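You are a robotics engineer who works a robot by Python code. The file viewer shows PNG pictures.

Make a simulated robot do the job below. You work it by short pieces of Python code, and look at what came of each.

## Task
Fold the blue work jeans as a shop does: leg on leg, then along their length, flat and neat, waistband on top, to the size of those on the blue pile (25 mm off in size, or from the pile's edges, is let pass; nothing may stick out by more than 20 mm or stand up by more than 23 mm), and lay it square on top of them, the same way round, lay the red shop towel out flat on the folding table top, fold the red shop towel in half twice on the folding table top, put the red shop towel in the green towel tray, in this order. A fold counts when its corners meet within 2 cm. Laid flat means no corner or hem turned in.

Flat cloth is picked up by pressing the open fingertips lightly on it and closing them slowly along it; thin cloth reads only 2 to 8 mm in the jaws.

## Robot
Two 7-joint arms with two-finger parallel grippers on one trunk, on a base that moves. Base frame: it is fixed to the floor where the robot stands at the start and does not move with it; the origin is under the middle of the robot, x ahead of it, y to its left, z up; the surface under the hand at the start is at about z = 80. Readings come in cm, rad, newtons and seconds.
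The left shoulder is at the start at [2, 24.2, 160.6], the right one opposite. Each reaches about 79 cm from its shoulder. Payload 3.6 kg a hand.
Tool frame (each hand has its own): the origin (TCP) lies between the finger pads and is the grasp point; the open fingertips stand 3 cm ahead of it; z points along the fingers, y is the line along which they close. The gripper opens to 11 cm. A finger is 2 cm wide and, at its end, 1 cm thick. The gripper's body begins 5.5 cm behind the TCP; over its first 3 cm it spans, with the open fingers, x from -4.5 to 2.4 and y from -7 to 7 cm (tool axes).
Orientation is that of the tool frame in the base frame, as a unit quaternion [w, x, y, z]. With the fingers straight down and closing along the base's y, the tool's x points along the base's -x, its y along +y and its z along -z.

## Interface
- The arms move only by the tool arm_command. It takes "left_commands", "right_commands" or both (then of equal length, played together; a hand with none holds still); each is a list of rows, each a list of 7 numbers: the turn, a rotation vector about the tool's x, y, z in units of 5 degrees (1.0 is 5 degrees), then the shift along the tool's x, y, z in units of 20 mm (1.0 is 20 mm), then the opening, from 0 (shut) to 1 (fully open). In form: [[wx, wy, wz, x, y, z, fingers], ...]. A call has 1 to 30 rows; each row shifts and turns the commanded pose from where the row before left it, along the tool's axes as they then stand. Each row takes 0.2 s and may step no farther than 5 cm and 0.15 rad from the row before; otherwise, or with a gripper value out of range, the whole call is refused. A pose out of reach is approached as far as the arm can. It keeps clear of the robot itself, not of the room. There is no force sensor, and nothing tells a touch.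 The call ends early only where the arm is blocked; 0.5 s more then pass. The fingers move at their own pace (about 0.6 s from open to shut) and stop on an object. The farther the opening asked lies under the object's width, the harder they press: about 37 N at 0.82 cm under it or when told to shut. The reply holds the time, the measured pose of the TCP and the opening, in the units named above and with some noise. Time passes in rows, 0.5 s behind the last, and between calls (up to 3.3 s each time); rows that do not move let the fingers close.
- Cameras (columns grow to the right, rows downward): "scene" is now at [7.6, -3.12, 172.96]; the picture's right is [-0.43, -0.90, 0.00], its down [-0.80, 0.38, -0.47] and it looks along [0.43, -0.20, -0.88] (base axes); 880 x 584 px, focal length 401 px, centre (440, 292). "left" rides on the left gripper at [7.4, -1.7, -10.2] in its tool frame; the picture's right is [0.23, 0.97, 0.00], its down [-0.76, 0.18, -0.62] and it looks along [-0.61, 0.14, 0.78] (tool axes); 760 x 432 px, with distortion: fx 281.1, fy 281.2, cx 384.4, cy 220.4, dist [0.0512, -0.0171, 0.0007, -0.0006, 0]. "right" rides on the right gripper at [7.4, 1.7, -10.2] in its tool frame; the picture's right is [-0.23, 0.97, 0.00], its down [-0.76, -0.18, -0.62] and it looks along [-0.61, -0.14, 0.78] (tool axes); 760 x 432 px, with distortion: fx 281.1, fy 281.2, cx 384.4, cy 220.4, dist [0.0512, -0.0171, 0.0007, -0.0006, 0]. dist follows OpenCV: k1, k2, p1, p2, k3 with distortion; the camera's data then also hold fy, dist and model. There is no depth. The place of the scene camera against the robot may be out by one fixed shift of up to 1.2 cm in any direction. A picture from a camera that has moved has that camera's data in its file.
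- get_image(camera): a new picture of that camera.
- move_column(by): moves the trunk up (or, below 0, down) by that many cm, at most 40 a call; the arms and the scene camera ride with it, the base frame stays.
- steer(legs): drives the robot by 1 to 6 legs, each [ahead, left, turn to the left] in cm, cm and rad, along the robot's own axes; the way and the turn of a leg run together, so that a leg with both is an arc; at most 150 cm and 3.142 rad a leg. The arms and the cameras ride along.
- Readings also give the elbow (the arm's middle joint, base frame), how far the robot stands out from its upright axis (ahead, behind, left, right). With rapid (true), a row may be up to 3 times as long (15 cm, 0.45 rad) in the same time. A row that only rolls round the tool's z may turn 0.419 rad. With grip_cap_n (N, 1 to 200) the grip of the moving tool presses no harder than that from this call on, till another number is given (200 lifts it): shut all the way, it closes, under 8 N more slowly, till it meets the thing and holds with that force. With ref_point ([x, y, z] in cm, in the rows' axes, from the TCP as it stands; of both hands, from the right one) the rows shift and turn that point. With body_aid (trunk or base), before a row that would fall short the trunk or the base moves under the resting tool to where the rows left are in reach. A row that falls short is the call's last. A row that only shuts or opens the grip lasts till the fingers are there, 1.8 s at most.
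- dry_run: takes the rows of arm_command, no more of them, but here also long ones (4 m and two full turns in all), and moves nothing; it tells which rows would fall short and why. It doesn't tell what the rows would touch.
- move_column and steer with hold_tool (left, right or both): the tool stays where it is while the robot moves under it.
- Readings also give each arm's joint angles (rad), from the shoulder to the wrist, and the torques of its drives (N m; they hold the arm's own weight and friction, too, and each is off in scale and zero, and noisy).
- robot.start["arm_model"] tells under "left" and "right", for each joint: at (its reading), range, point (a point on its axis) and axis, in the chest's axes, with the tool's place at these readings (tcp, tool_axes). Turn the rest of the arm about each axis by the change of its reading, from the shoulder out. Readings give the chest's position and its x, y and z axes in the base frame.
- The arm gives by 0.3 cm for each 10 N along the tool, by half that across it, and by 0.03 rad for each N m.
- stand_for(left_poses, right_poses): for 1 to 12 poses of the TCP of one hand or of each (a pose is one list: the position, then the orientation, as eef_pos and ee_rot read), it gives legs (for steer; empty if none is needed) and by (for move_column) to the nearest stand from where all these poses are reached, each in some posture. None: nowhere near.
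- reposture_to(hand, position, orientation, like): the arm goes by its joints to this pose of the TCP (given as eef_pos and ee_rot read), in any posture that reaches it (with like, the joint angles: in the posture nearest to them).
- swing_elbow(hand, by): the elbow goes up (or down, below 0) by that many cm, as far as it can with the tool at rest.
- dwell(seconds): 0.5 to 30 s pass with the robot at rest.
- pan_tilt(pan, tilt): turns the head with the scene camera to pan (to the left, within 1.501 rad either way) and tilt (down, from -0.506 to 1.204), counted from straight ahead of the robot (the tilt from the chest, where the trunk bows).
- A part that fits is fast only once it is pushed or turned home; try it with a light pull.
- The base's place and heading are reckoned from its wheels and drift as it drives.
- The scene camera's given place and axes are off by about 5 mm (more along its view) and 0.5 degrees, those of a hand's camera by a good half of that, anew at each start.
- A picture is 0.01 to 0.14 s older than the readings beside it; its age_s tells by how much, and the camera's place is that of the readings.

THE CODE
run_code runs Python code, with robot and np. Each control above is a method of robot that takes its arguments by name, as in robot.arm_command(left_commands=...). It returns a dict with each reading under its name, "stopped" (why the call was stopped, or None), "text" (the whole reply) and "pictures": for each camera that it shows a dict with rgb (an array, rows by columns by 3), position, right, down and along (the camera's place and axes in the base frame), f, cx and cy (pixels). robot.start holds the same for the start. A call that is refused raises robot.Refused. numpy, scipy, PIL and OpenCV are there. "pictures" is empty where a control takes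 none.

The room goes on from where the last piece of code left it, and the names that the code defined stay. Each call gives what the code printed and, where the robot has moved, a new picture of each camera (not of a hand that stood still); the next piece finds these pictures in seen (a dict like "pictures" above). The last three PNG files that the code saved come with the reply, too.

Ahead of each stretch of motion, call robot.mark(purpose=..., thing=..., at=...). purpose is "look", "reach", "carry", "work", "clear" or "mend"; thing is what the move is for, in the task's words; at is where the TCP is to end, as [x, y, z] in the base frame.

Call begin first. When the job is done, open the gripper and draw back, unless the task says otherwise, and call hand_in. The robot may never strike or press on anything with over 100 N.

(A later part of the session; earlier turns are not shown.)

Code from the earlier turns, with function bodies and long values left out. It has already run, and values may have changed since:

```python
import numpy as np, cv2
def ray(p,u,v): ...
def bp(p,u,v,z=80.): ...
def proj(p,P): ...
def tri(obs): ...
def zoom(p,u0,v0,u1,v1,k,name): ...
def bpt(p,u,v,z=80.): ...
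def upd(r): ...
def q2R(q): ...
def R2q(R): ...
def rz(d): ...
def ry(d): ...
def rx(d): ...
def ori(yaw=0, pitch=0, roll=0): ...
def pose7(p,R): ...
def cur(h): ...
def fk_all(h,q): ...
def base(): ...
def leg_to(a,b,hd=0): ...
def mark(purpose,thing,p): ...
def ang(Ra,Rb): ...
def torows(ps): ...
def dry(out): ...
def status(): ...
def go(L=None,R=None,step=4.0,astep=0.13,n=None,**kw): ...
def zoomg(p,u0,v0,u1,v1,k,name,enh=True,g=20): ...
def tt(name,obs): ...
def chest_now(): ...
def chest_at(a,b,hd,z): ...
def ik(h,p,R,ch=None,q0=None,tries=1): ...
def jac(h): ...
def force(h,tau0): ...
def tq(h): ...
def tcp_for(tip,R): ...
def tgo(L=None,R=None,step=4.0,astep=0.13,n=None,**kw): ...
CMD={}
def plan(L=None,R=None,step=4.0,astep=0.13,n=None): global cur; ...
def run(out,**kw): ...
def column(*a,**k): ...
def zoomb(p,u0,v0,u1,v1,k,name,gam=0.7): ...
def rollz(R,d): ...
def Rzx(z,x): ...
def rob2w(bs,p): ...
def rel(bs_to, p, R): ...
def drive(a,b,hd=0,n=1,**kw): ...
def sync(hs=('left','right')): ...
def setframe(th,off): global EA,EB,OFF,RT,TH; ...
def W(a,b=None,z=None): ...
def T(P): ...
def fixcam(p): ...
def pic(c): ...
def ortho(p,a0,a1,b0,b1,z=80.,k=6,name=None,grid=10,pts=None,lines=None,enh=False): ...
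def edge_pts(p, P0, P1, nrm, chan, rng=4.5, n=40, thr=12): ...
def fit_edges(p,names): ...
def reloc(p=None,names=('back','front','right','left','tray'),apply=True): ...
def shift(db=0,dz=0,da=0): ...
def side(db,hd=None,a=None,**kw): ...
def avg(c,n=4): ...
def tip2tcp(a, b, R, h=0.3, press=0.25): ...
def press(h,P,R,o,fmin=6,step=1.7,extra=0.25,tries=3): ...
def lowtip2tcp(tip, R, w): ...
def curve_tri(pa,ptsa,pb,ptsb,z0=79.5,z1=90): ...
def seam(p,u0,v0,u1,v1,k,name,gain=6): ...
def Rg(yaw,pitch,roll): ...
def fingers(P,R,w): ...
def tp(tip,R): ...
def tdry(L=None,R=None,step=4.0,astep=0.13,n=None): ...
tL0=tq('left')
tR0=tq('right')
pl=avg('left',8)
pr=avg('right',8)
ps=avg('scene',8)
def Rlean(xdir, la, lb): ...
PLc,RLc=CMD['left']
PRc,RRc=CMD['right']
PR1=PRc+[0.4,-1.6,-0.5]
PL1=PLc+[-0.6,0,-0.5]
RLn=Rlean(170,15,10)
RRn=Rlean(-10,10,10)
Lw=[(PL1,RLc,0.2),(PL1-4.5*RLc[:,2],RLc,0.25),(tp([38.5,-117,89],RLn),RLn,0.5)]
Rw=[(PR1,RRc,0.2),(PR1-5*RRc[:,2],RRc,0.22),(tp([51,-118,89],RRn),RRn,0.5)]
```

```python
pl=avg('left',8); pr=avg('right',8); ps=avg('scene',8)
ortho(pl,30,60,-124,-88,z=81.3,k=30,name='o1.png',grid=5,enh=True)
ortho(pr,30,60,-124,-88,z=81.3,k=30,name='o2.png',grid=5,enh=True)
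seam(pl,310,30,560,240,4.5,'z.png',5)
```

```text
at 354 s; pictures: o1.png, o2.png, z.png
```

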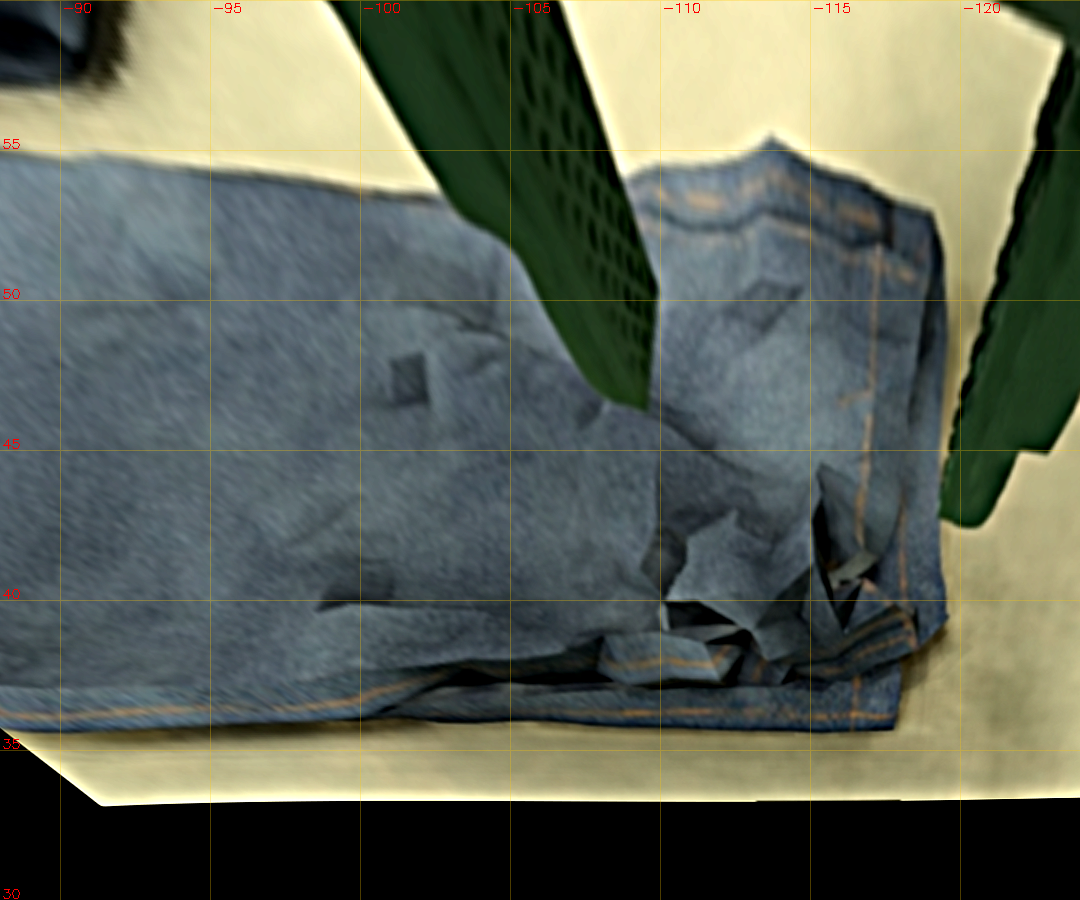

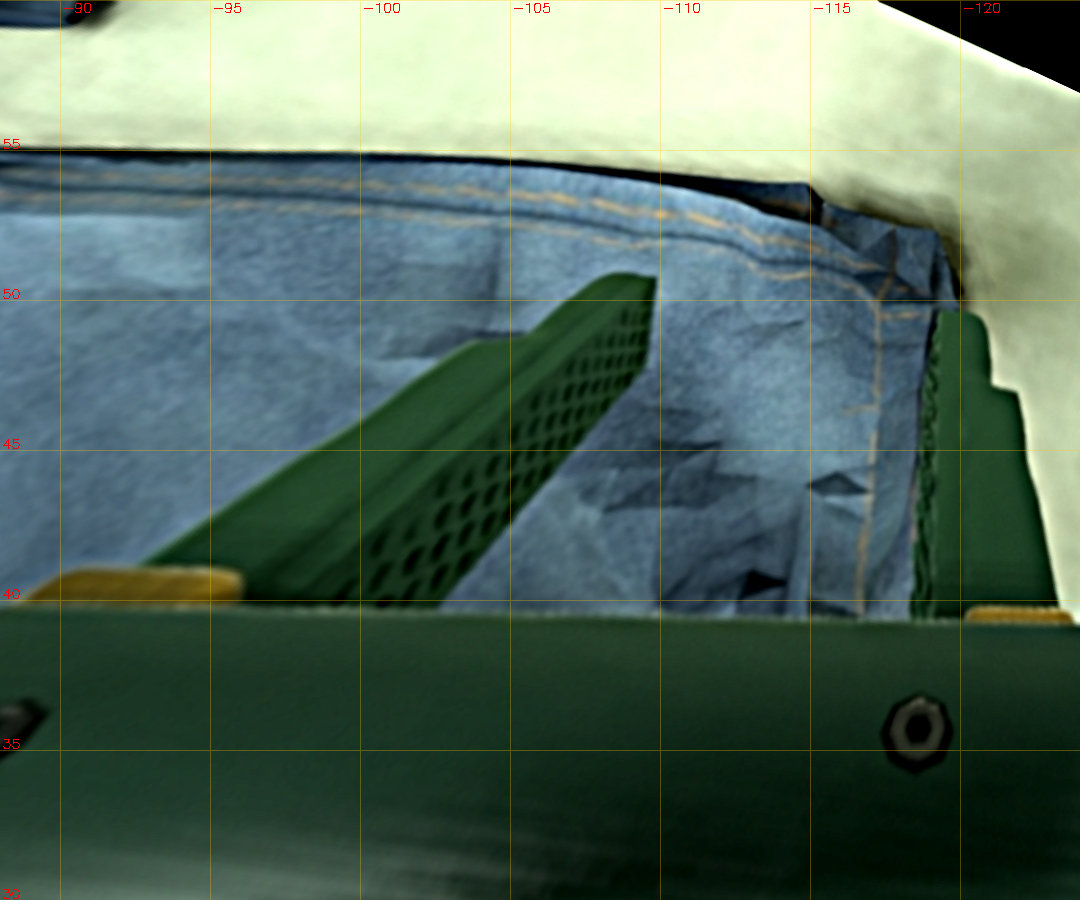

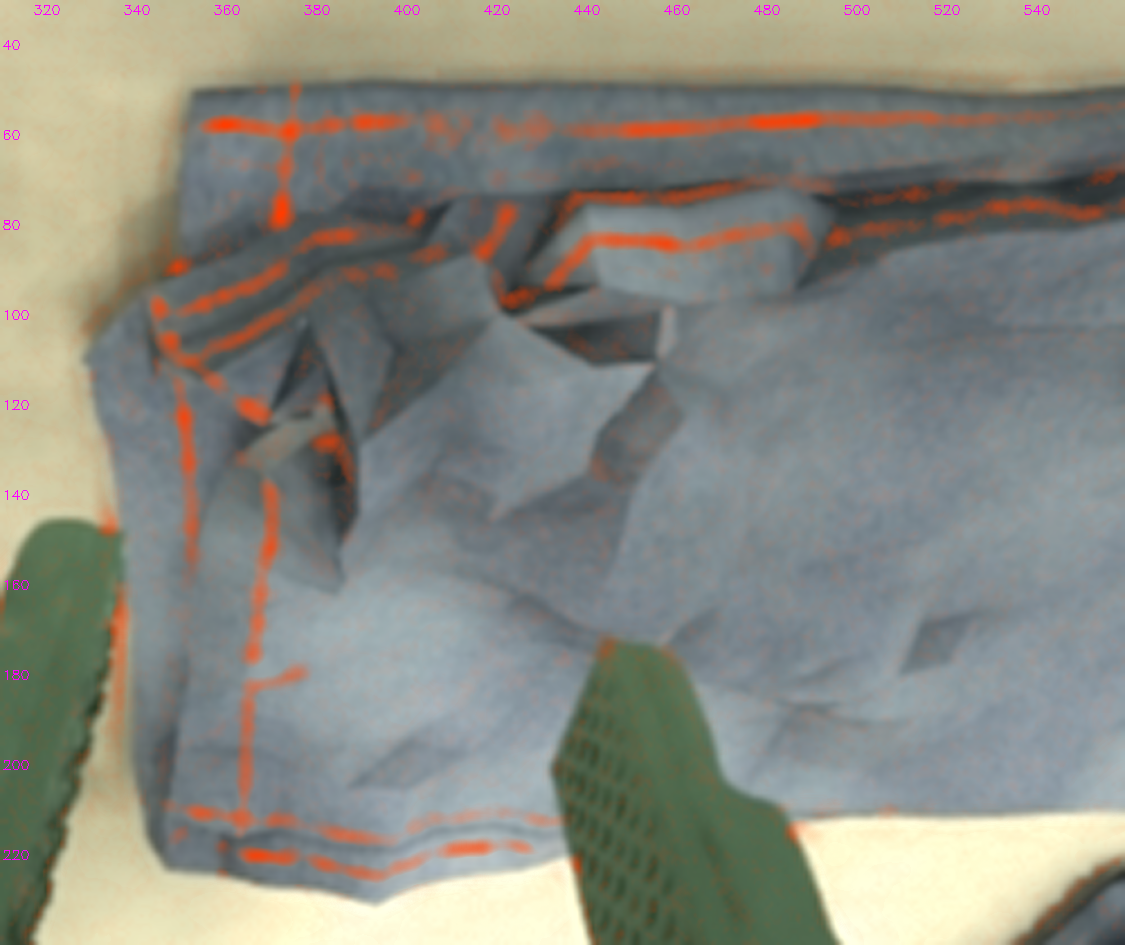

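```python
RLn=Rlean(172,20,7); RRn=Rlean(-8,7,7)
tL=np.array([39.2,-117.2,80.45]); tR=np.array([50.2,-116.95,80.35])
Lw=[(tp(tL+[0,0,3],RLn),RLn,0.53),(tp(tL,RLn),RLn,0.53)]
Rw=[(tp(tR+[0,0,3],RRn),RRn,0.6),(tp(tR,RRn),RRn,0.6)]
print(tdry(Lw,Rw,n=[3,3]))
mark('reach','blue work jeans: both hems',Rw[-1][0])
tgo(L=Lw[:1],R=Rw[:1],n=[3])
tL0=tq('left'); tR0=tq('right')
tgo(L=Lw[1:],R=Rw[1:],n=[3])
status(); print(force('left',tL0),force('right',tR0))
```

```text
left hand would fall short: row 4, 5, 6 (row 4: the arm would meet the other arm; short by 1.0 cm and 0.0 rad; another posture of the arm reaches the last pose; with body_aid the robot looks for a place from which the rows are in reach)
left err [-0.03  0.12  0.83] 1.4 w 5.89 rows 3
right err [0.18 0.23 0.02] 0.3 w 6.63 rows 3
left hand would fall short: row 1, 2 (row 1: the arm would meet the other arm; short by 1.0 cm and 0.0 rad; the last pose is in reach with the trunk moved by -5.0 cm; with body_aid the robot looks for a place from which the rows are in reach)
left [  38.1 -117.4   87.1] z [ 0.33  0.13 -0.94] y [0.14 0.97 0.18] w 5.89 q [ 0.85 -0.1  -1.62  1.41  1.28 -2.15  2.52] elb [ 41. -93. 109.]
right [  50.  -117.1   86.3] z [ 0.12  0.12 -0.98] y [-0.14 -0.98 -0.14] w 6.63 q [ 0.69  0.14 -1.03  1.34  1.16 -1.71 -1.93] elb [  22. -133.  107.]
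base [   9.3 -100.1  -22. ] chest [  11.7 -100.8  131.1] t 355.6
Traceback (most recent call last):
  File "code133", line 9, in <module>
    tgo(L=Lw[1:],R=Rw[1:],n=[3])
    ~~~^^^^^^^^^^^^^^^^^^^^^^^^^
  File "code28", line 10, in tgo
    print(r['text']); status(); raise RuntimeError('dry run: out of reach; nothing moved')
                                ^^^^^^^^^^^^^^^^^^^^^^^^^^^^^^^^^^^^^^^^^^^^^^^^^^^^^^^^^^
RuntimeError: dry run: out of reach; nothing moved
at 356 s; pictures: scene, right, left
```

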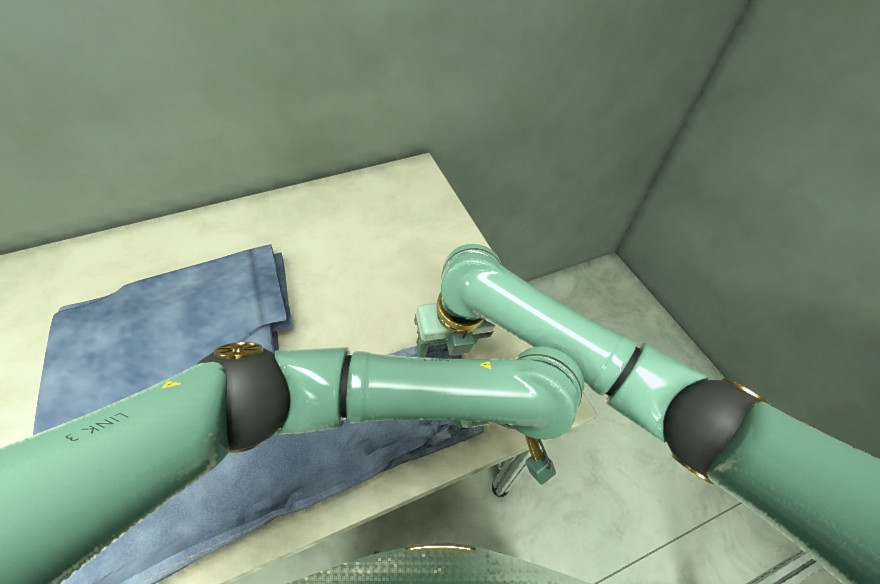

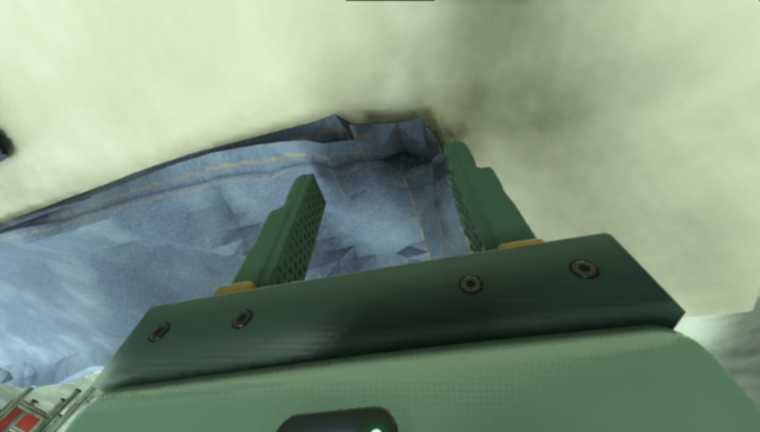

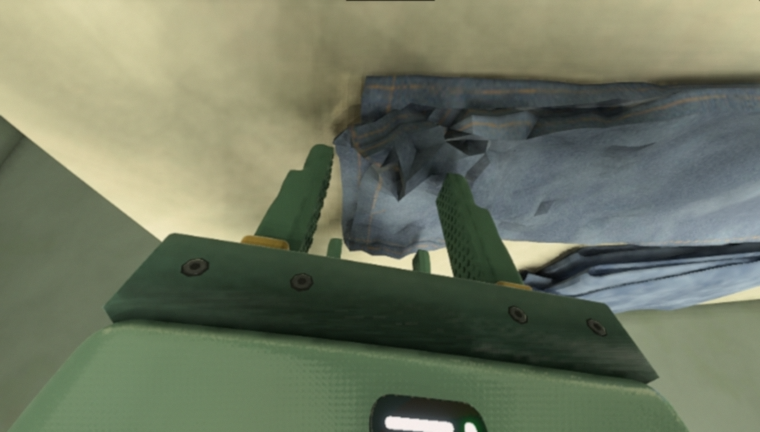

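```python
sync()
for (xl,la,lb),(xr,ra,rb) in [((172,20,4),(-8,7,11)),((172,12,5),(-8,7,11)),((172,12,4),(-8,3,12)),((172,8,5),(-8,3,12)),((172,27,5),(-8,3,12)),((172,15,2),(-8,3,14))]:
    RLn=Rlean(xl,la,lb); RRn=Rlean(xr,ra,rb)
    Lw=[(tp(tL+[0,0,3],RLn),RLn,0.53),(tp(tL,RLn),RLn,0.53),(tp(tL+[0,1.5,0],RLn),RLn,0.),(tp(tL+[0,5,10],RLn),RLn,0.)]
    Rw=[(tp(tR+[0,0,3],RRn),RRn,0.6),(tp(tR,RRn),RRn,0.6),(tp(tR+[0,2,0],RRn),RRn,0.),(tp(tR+[0,5,10],RRn),RRn,0.)]
    print((xl,la,lb),(xr,ra,rb),tdry(Lw,Rw,n=[3,3,3,4])[:150])
```

```text
(172, 20, 4) (-8, 7, 11) OK
(172, 12, 5) (-8, 7, 11) left hand would fall short: row 4, 5, 6 (row 4: the arm would meet the other arm; short by 0.5 cm and 0.0 rad; another posture of the arm reaches the 
(172, 12, 4) (-8, 3, 12) OK
(172, 8, 5) (-8, 3, 12) left hand would fall short: row 4, 5, 6 (row 4: the arm would meet the other arm; short by 0.6 cm and 0.0 rad; another posture of the arm reaches the 
(172, 27, 5) (-8, 3, 12) OK
(172, 15, 2) (-8, 3, 14) OK
at 356 s; pictures: scene
```

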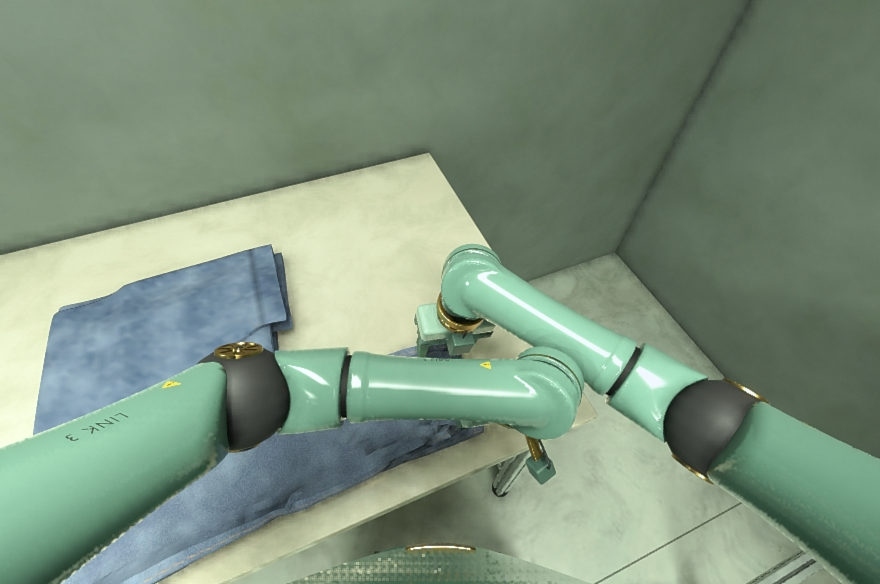

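```python
RLn=Rlean(172,22,4.5); RRn=Rlean(-8,5,11)
tL=np.array([39.1,-117.2,80.5]); tR=np.array([50.1,-116.95,80.55])
Lw=[(tp(tL+[0,0,2],RLn),RLn,0.53),(tp(tL,RLn),RLn,0.53)]
Rw=[(tp(tR+[0,0,2],RRn),RRn,0.6),(tp(tR,RRn),RRn,0.6)]
tgo(L=Lw,R=Rw,n=[2,2])
status(); print(force('left',tL0),force('right',tR0))
```

```text
left err [0.03 0.06 0.28] 1.0 w 5.89 rows 4
right err [-0.24 -0.1   0.47] 0.2 w 6.58 rows 4
left [  38.  -117.4   83.6] z [ 0.38  0.06 -0.92] y [0.13 0.98 0.12] w 5.89 q [ 0.81 -0.09 -1.7   1.36  1.07 -1.96  2.47] elb [ 39. -92. 108.]
right [  49.6 -117.6   84. ] z [ 0.09  0.19 -0.98] y [-0.14 -0.97 -0.2 ] w 6.58 q [ 0.68  0.13 -1.    1.23  1.2  -1.61 -2.07] elb [  22. -133.  107.]
base [   9.3 -100.1  -22. ] chest [  11.5 -100.5  131.2] t 356.8
[ 4.2 -2.2  5.7] [-4.7 -0.6 12.6]
at 357 s; pictures: scene, right, left
```

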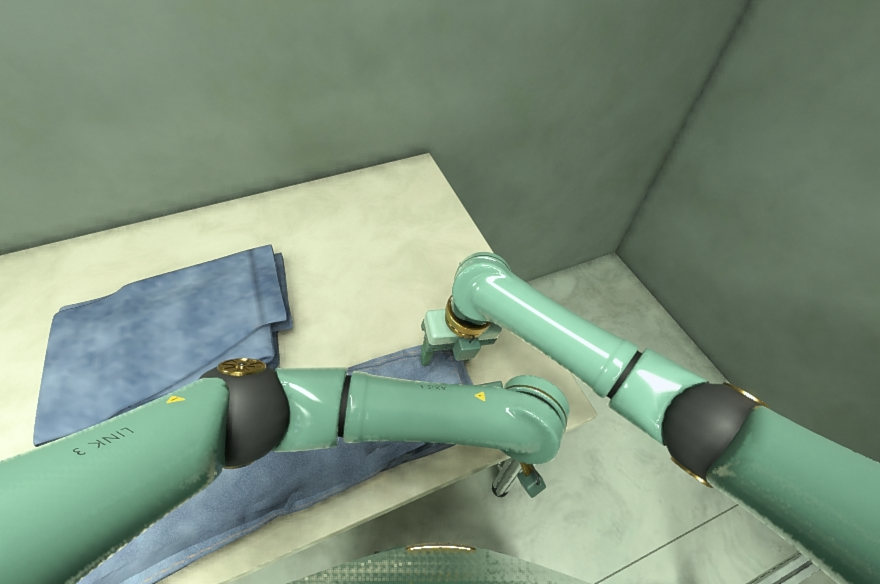

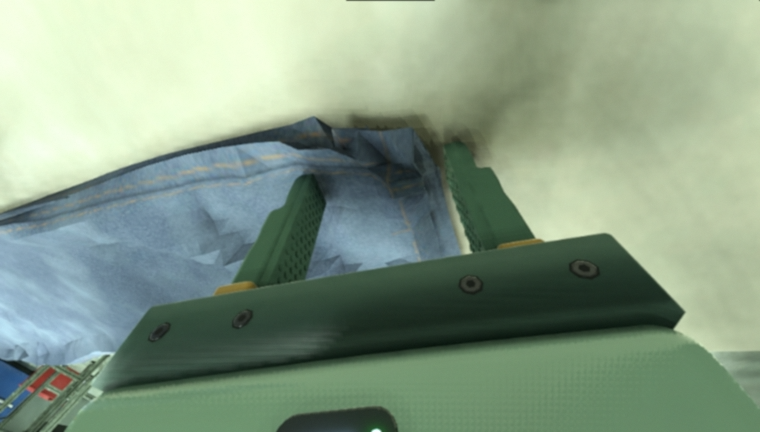

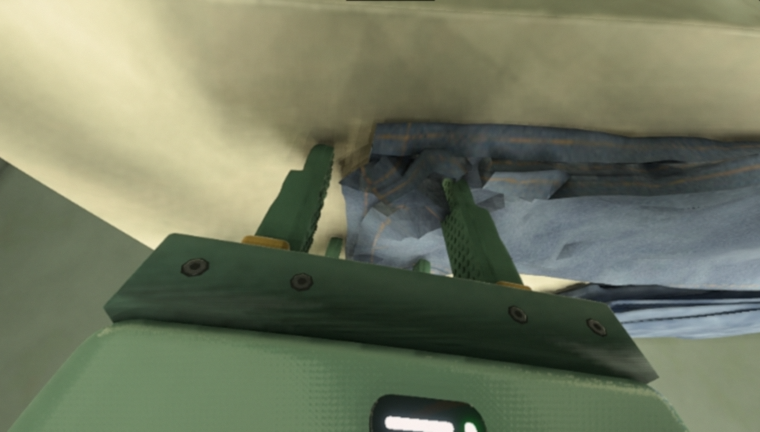

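```python
Lw=[(tp(tL+[0.15,1.7,-0.25],RLn),RLn,0.0),(None,None,0.0)]
Rw=[(tp(tR+[0.2,2.1,-0.35],RRn),RRn,0.0),(None,None,0.0)]
tgo(L=Lw,R=Rw,n=[8,1])
status(); print(force('left',tL0),force('right',tR0))
```

```text
left err [ 0.03 -0.23  0.56] 1.1 w 0.71 rows 9
right err [-0.14 -0.26  0.38] 0.4 w 0.67 rows 9
left [  38.2 -116.    83.6] z [ 0.39  0.06 -0.92] y [0.13 0.98 0.12] w 0.71 q [ 0.8  -0.04 -1.7   1.43  1.07 -1.99  2.49] elb [ 40. -91. 108.]
right [  49.9 -115.7   83.5] z [ 0.09  0.18 -0.98] y [-0.14 -0.97 -0.2 ] w 0.67 q [ 0.68  0.09 -1.03  1.21  1.17 -1.6  -2.05] elb [  22. -131.  106.]
base [   9.4 -100.1  -22. ] chest [  11.2 -100.7  131.2] t 358.7
[ 4.3 -5.2 11.6] [-5.2 -4.8 11.8]
at 359 s; pictures: scene, right, left
```

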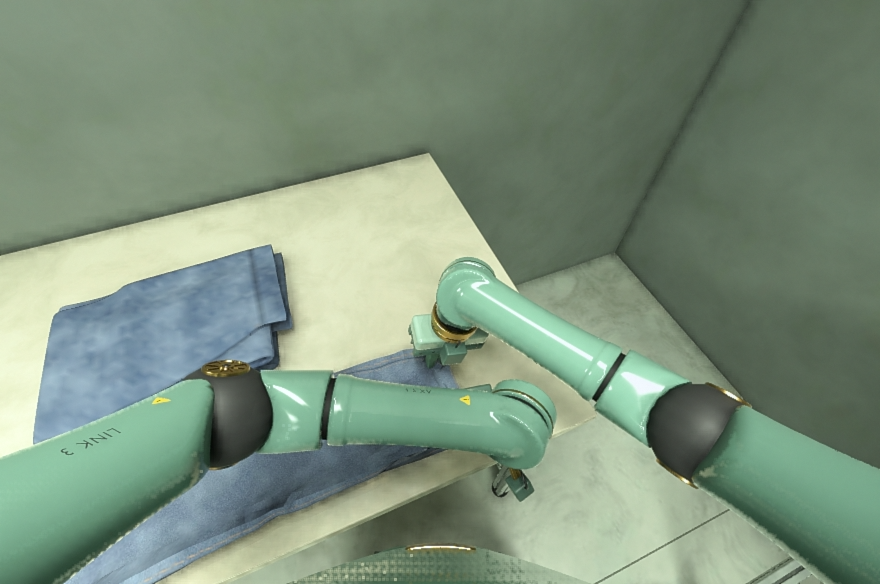

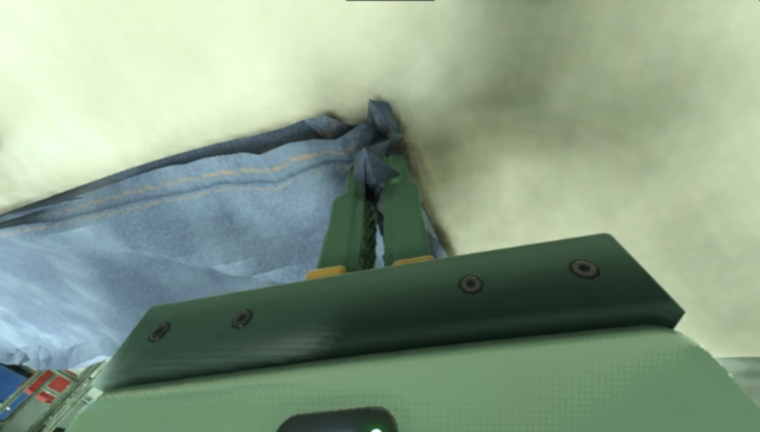

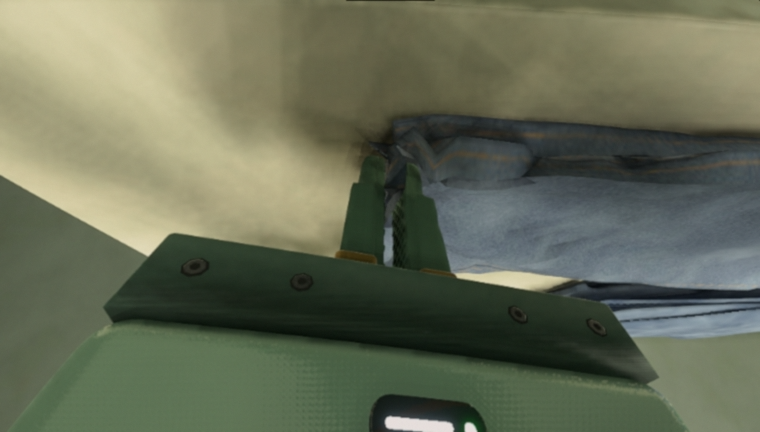

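```python
mark('work','blue work jeans: fold the hems in',[44,-68,86])
Lw=[(tp([39.0,-115.2,84],RLn),RLn,0.0),(tp([38.8,-112.3,90.5],RLn),RLn,0.0)]
Rw=[(tp([50.3,-114.7,84],RRn),RRn,0.0),(tp([50.5,-111.8,90.5],RRn),RRn,0.0)]
tgo(L=Lw,R=Rw,n=[3,4])
status(); print(force('left',tL0),force('right',tR0))
```

```text
left err [ 0.14 -0.02  0.12] 0.8 w 0.68 rows 7
right err [-0.34 -0.06 -0.1 ] 0.5 w 0.46 rows 7
left [  37.8 -112.5   93.4] z [ 0.38  0.06 -0.92] y [0.13 0.98 0.12] w 0.68 q [ 0.88  0.08 -1.6   1.85  1.49 -2.5   2.87] elb [ 43. -88. 110.]
right [  49.9 -112.4   93.3] z [ 0.08  0.19 -0.98] y [-0.13 -0.97 -0.2 ] w 0.46 q [ 0.76  0.07 -1.    1.47  1.38 -1.97 -1.7 ] elb [  24. -132.  108.]
base [   9.3 -100.1  -22. ] chest [  11.6 -100.6  131.1] t 360.6
[ 4.9 -0.9 -0.3] [-7.5 -0.9 -1.5]
at 361 s; pictures: scene, right, left
```

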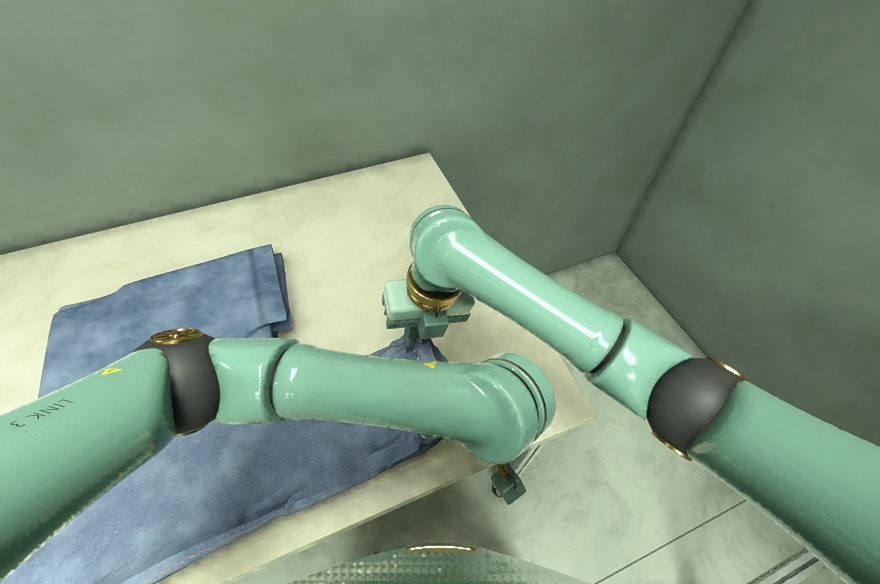

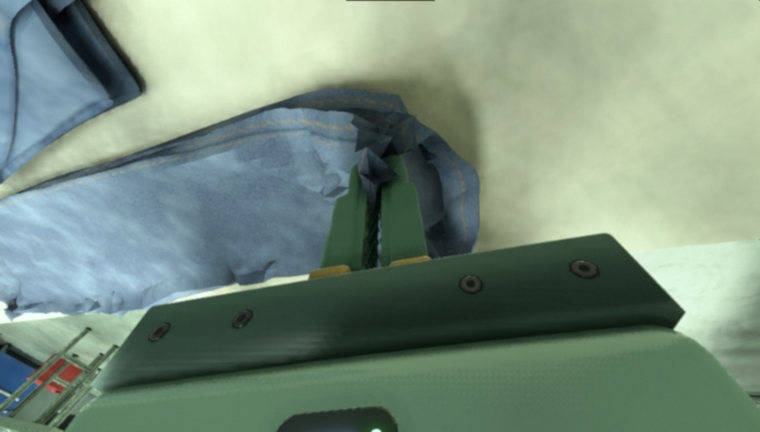

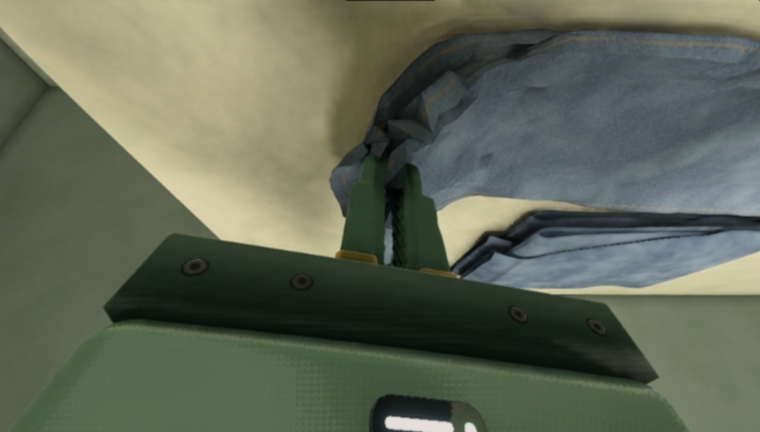

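```python
pl=avg('left',8); pr=avg('right',8); ps=avg('scene',8)
zoomb(pr,280,70,520,270,5,'z.png')
zoomb(pl,310,20,550,230,5,'z2.png')
zoomb(ps,350,310,470,470,6,'z3.png')
```

```text
at 361 s; pictures: z.png, z2.png, z3.png
```

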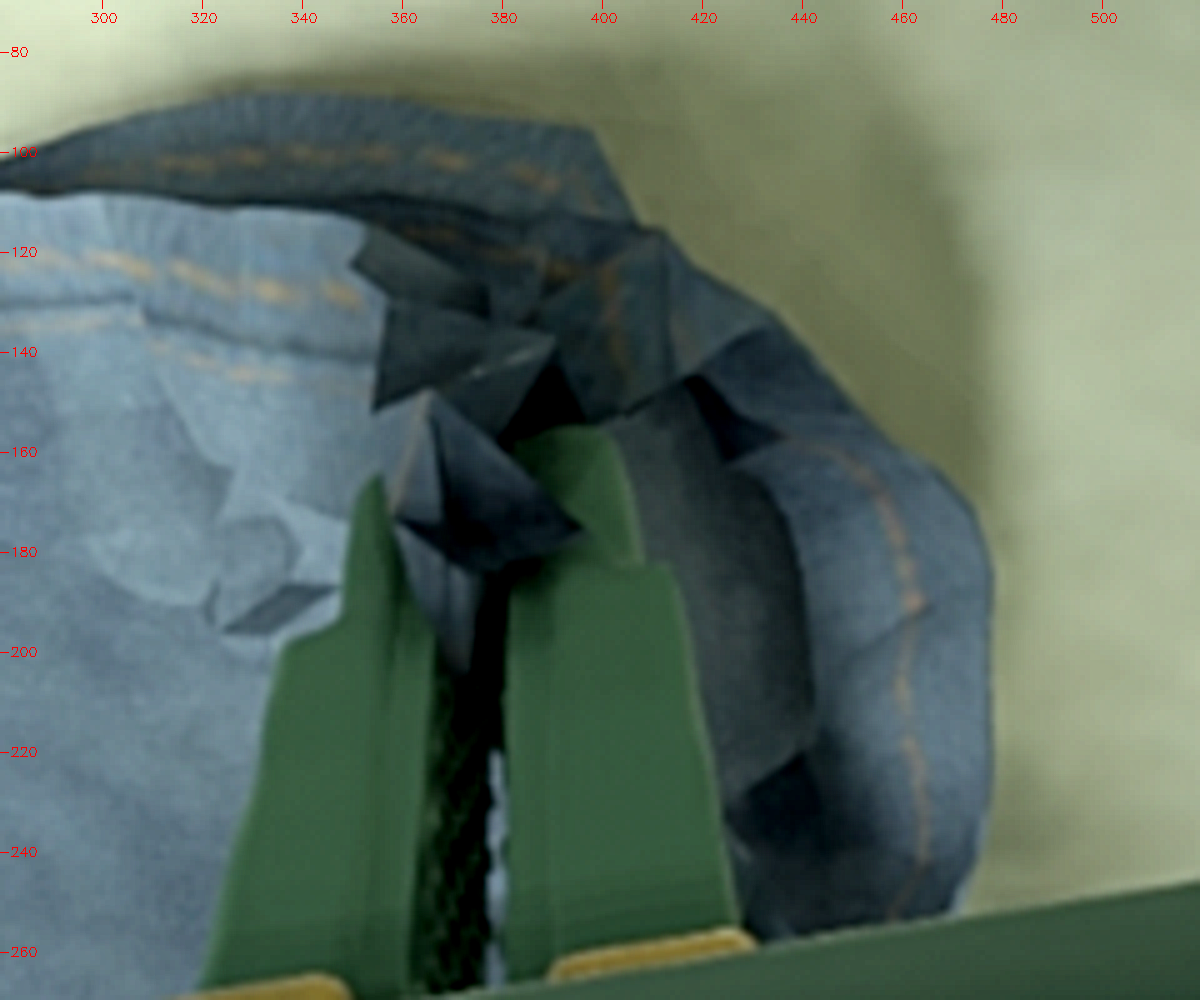

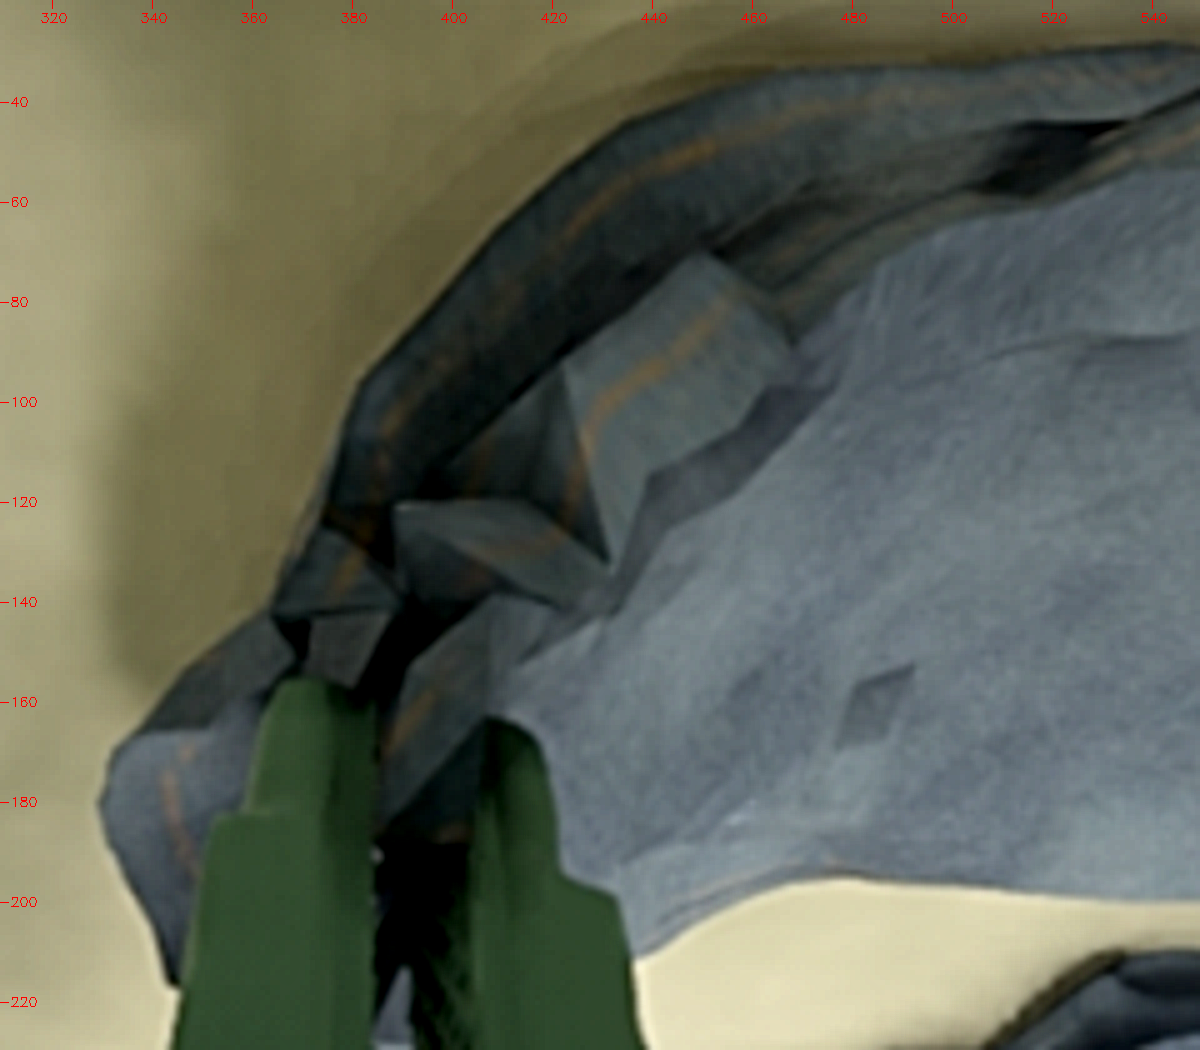

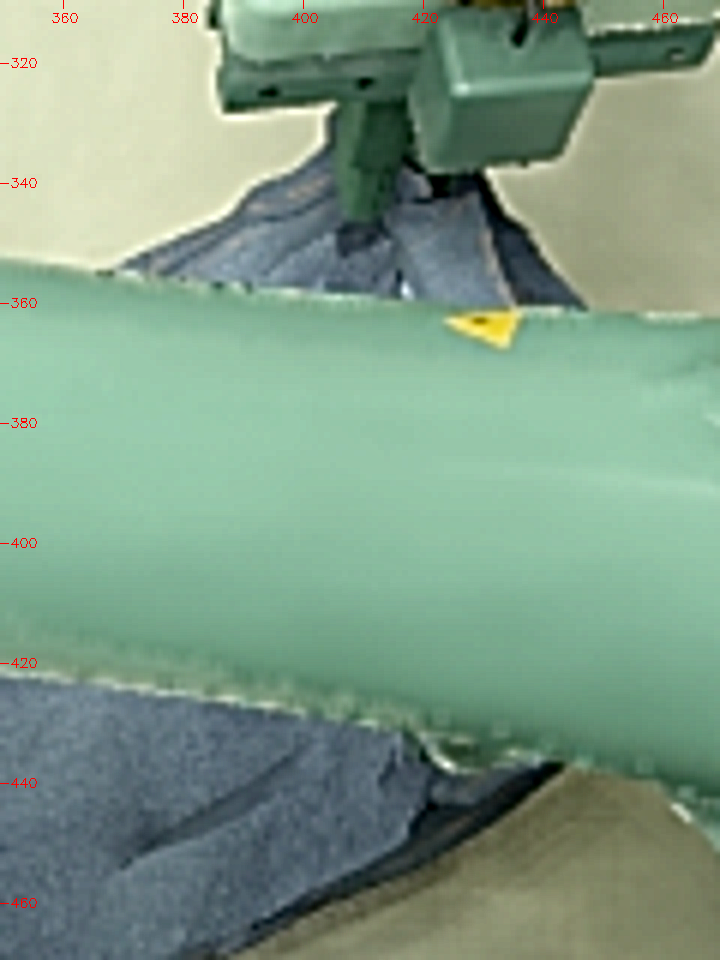

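```python
print(T(pr['position']).round(1),T(pl['position']).round(1))
for nm,uv in [('inseam kink',(397,95)),('corner',(412,116)),('corner2',(432,131)),('top wall',(418,146)),('top wall2',(442,205)),('bottom',(478,185))]:
    print(nm,[bpt(pr,*uv,z).round(1).tolist() for z in (84,86,88,90)])
for nm,uv in [('bottom',(330,180)),('b2',(333,168)),('b3',(343,215)),('b4',(364,141))]:
    print('L',nm,[bpt(pl,*uv,z).round(1).tolist() for z in (84,86,88,90)])
tt('b',[(pl,330,180),(pr,477,225)])
tt('b',[(pl,343,215),(pr,474,170)])
for uv in [(432,340),(447,360)]: print('S',[bpt(ps,*uv,z).round(1).tolist() for z in (84,86,88,90)])
```

```text
[  56.1 -117.1  103.4] [  26.9 -113.5   99.8]
inseam kink [[52.7, -112.3, 84.0], [53.0, -112.8, 86.0], [53.4, -113.3, 88.0], [53.7, -113.8, 90.0]]
corner [[51.1, -112.8, 84.0], [51.6, -113.3, 86.0], [52.1, -113.7, 88.0], [52.7, -114.2, 90.0]]
corner2 [[49.7, -113.8, 84.0], [50.4, -114.2, 86.0], [51.0, -114.5, 88.0], [51.7, -114.8, 90.0]]
top wall [[49.0, -112.6, 84.0], [49.7, -113.1, 86.0], [50.4, -113.5, 88.0], [51.2, -114.0, 90.0]]
top wall2 [[43.6, -113.0, 84.0], [44.9, -113.4, 86.0], [46.2, -113.8, 88.0], [47.5, -114.3, 90.0]]
bottom [[44.8, -116.0, 84.0], [45.9, -116.1, 86.0], [47.1, -116.2, 88.0], [48.3, -116.3, 90.0]]
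L bottom [[48.0, -116.2, 84.0], [45.3, -115.9, 86.0], [42.7, -115.5, 88.0], [40.0, -115.2, 90.0]]
L b2 [[46.3, -115.8, 84.0], [43.8, -115.5, 86.0], [41.4, -115.2, 88.0], [38.9, -115.0, 90.0]]
L b3 [[54.4, -115.3, 84.0], [50.9, -115.1, 86.0], [47.4, -114.9, 88.0], [44.0, -114.7, 90.0]]
L b4 [[43.0, -113.2, 84.0], [40.9, -113.3, 86.0], [38.9, -113.3, 88.0], [36.9, -113.3, 90.0]]
b [  43.6 -115.6   87.3] [(0.6, 0.1), (0.6, -0.0)]
b [  48.  -115.6   87.6] [(-7.4, -0.4), (-11.0, 1.9)]
S [[52.4, -115.5, 84.0], [51.4, -115.1, 86.0], [50.3, -114.8, 88.0], [49.3, -114.4, 90.0]]
S [[48.0, -116.5, 84.0], [47.1, -116.1, 86.0], [46.2, -115.7, 88.0], [45.3, -115.3, 90.0]]
at 361 s; pictures: none, as the robot has not moved
```

```python
for bs in [(9.3,-66,-22),(9.3,-62,-22),(9.3,-58,-22),(9.3,-54,-22),(9.3,-62,-10),(9.3,-58,-10)]:
    ch=chest_at(*bs,131); o=[]
    for lb in (-20,-35):
        RLe=Rlean(175,15,lb); RRe=Rlean(-5,5,lb)
        o.append((lb,ik('left',tp([38.8,-69.5,83],RLe),RLe,ch),ik('right',tp([50.5,-69.5,83],RRe),RRe,ch)))
    print(bs); [print('   ',x) for x in o]
```

```text
(9.3, -66, -22)
    (-20, (0.0, array([ 0.83,  0.63, -1.83,  2.12,  0.6 , -1.46,  2.57])), (1.72, array([ 0.91, -0.37, -1.57,  0.87,  1.18, -1.85, -1.51])))
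    (-35, (0.0, array([ 0.84,  0.74, -1.96,  2.12,  0.14, -1.1 ,  2.71])), (5.0, array([ 0.83, -0.37, -1.57,  0.92,  1.06, -2.05, -1.42])))
(9.3, -62, -22)
    (-20, (0.0, array([ 0.83,  0.51, -1.79,  2.04,  0.67, -1.5 ,  2.57])), (0.0, array([ 0.82, -0.36, -1.36,  0.83,  1.  , -1.94, -1.61])))
    (-35, (0.0, array([ 0.85,  0.62, -1.92,  2.06,  0.23, -1.15,  2.7 ])), (2.84, array([ 0.86, -0.37, -1.57,  0.85,  1.08, -2.06, -1.45])))
(9.3, -58, -22)
    (-20, (0.0, array([ 0.84,  0.39, -1.75,  1.93,  0.73, -1.52,  2.56])), (0.0, array([ 0.81, -0.23, -1.33,  0.98,  1.02, -1.99, -1.62])))
    (-35, (0.0, array([ 0.86,  0.5 , -1.88,  1.97,  0.31, -1.18,  2.69])), (0.84, array([ 0.88, -0.37, -1.57,  0.76,  1.09, -2.04, -1.5 ])))
(9.3, -54, -22)
    (-20, (0.0, array([ 0.85,  0.27, -1.73,  1.81,  0.77, -1.52,  2.54])), (0.0, array([ 0.81, -0.12, -1.3 ,  1.09,  1.04, -2.01, -1.65])))
    (-35, (0.0, array([ 0.86,  0.39, -1.85,  1.87,  0.38, -1.19,  2.67])), (0.0, array([ 0.83, -0.3 , -1.42,  0.81,  0.95, -2.09, -1.56])))
(9.3, -62, -10)
    (-20, (0.0, array([ 0.86,  0.35, -1.78,  1.91,  0.74, -1.43,  2.35])), (0.0, array([ 0.76, -0.1 , -1.24,  1.14,  1.09, -2.16, -1.39])))
    (-35, (0.0, array([ 0.85,  0.48, -1.85,  1.94,  0.37, -1.03,  2.41])), (0.0, array([ 0.79, -0.3 , -1.33,  0.81,  1.02, -2.24, -1.33])))
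(9.3, -58, -10)
    (-20, (0.0, array([ 0.86,  0.22, -1.76,  1.8 ,  0.78, -1.44,  2.35])), (0.0, array([ 0.74,  0.01, -1.21,  1.26,  1.1 , -2.19, -1.41])))
    (-35, (0.0, array([ 0.86,  0.35, -1.84,  1.85,  0.42, -1.07,  2.42])), (0.0, array([ 0.76, -0.16, -1.28,  1.  ,  1.04, -2.33, -1.31])))
at 361 s; pictures: none, as the robot has not moved
```

```python
RL1=Rlean(170,16,-2); RR1=Rlean(-8,5,4)
Lw=[(tp([38.8,-108.3,96.5],RL1),RL1,0.0)]
Rw=[(tp([50.4,-107.8,96.5],RR1),RR1,0.0)]
print(tdry(Lw,Rw,n=[4]))
tgo(L=Lw,R=Rw,n=[4])
status()
pl=avg('left',4); pr=avg('right',4)
zoomb(pr,260,40,520,270,4,'z.png')
```

```text
OK
left err [ 0.03  0.16 -0.1 ] 0.8 w 0.68 rows 4
right err [-0.45 -0.02 -0.  ] 0.1 w 0.46 rows 4
left [  38.  -108.    99.3] z [ 0.28 -0.04 -0.96] y [0.17 0.99 0.01] w 0.68 q [ 1.08  0.28 -1.6   2.18  1.66 -2.38  2.92] elb [ 49. -83. 114.]
right [  49.7 -108.    99.5] z [ 0.09  0.07 -0.99] y [-0.14 -0.99 -0.08] w 0.46 q [ 0.89 -0.05 -1.09  1.51  1.53 -2.25 -1.36] elb [  28. -129.  111.]
base [   9.3 -100.1  -22. ] chest [  11.5 -100.6  131. ] t 362.1
at 362 s; pictures: scene, right, left, z.png
```

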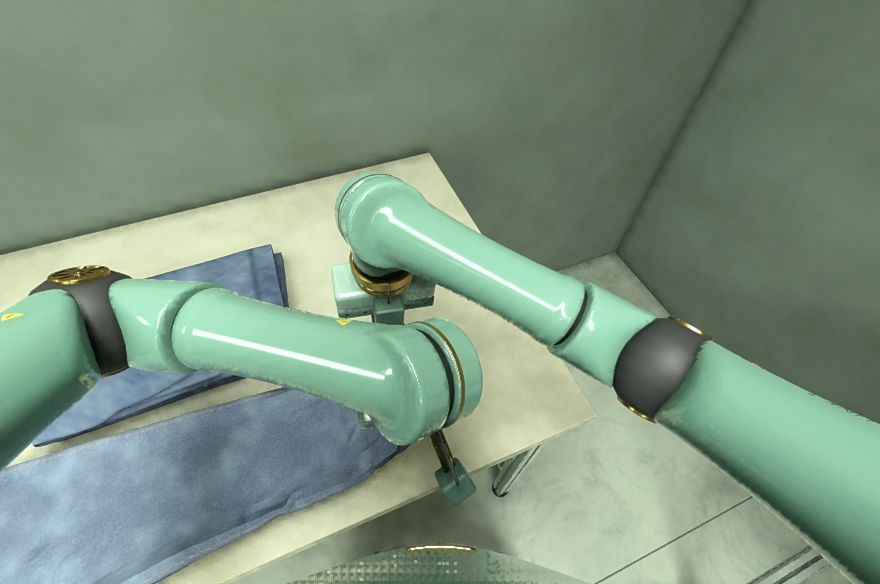

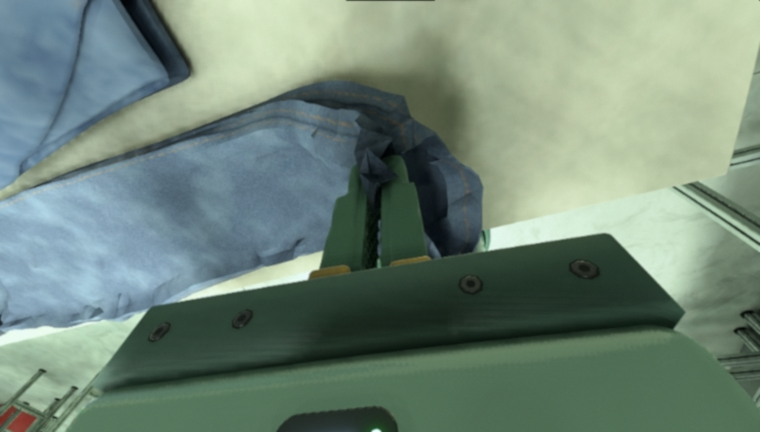

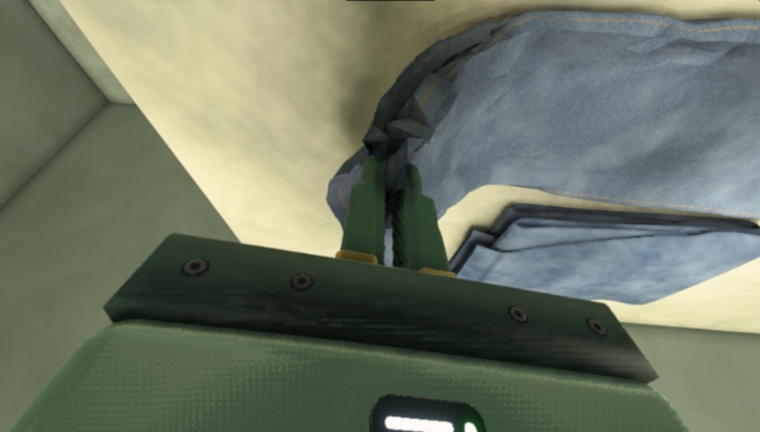

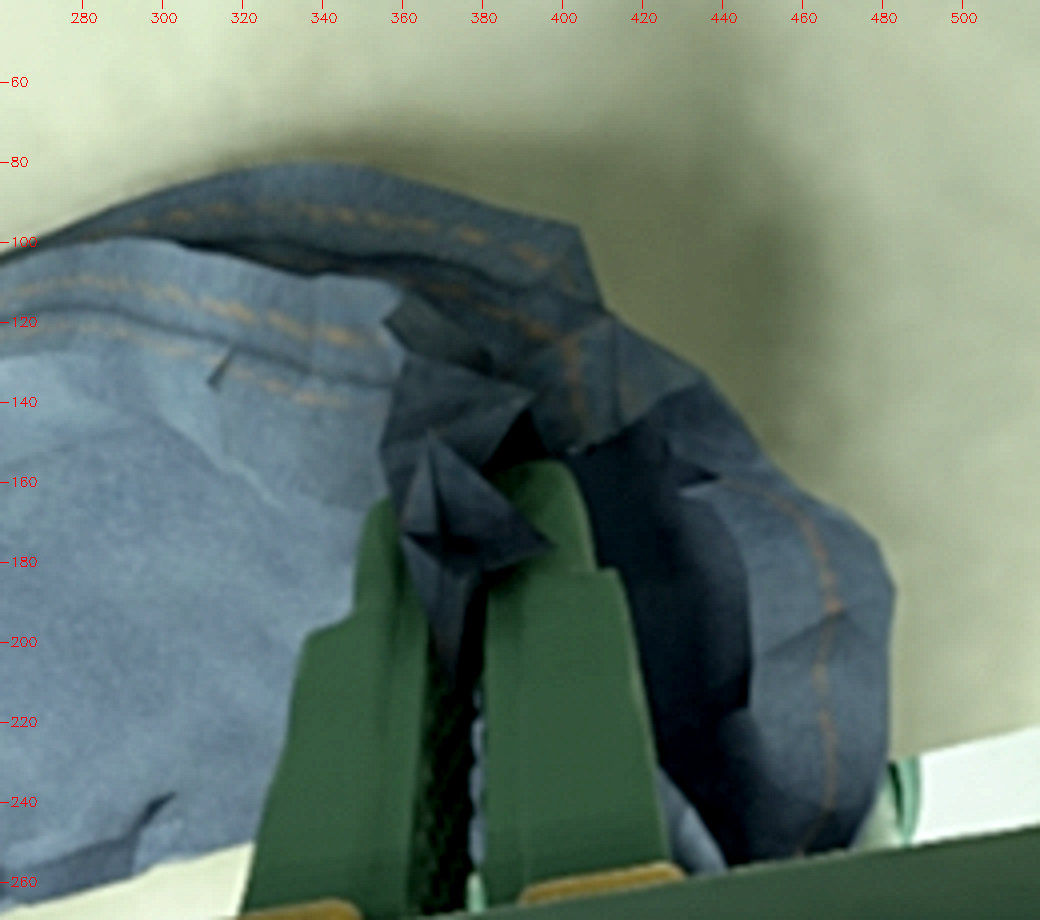

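```python
r=drive(9.3,-71,-22)
ps=reloc(); status()
```

```text
base [  8.5 -71.4 -21.9] None
fit [-0.01  0.34  0.35]  back:30/30 med 0.04 front:7/8 med 0.46 right:40/40 med 0.06
base now [  8.9 -71.1 -21.9]
left [ 37.8 -79.2  99.2] z [ 0.29 -0.04 -0.96] y [0.17 0.99 0.01] w 0.68 q [ 1.08  0.28 -1.61  2.18  1.66 -2.38  2.92] elb [ 49. -55. 115.]
right [ 49.7 -79.3  99.4] z [ 0.09  0.07 -0.99] y [-0.14 -0.99 -0.08] w 0.46 q [ 0.89 -0.05 -1.09  1.5   1.53 -2.24 -1.36] elb [  28. -100.  111.]
base [  8.9 -71.1 -21.9] chest [ 11.5 -71.9 131. ] t 365.1
at 365 s; pictures: scene, right, left
```

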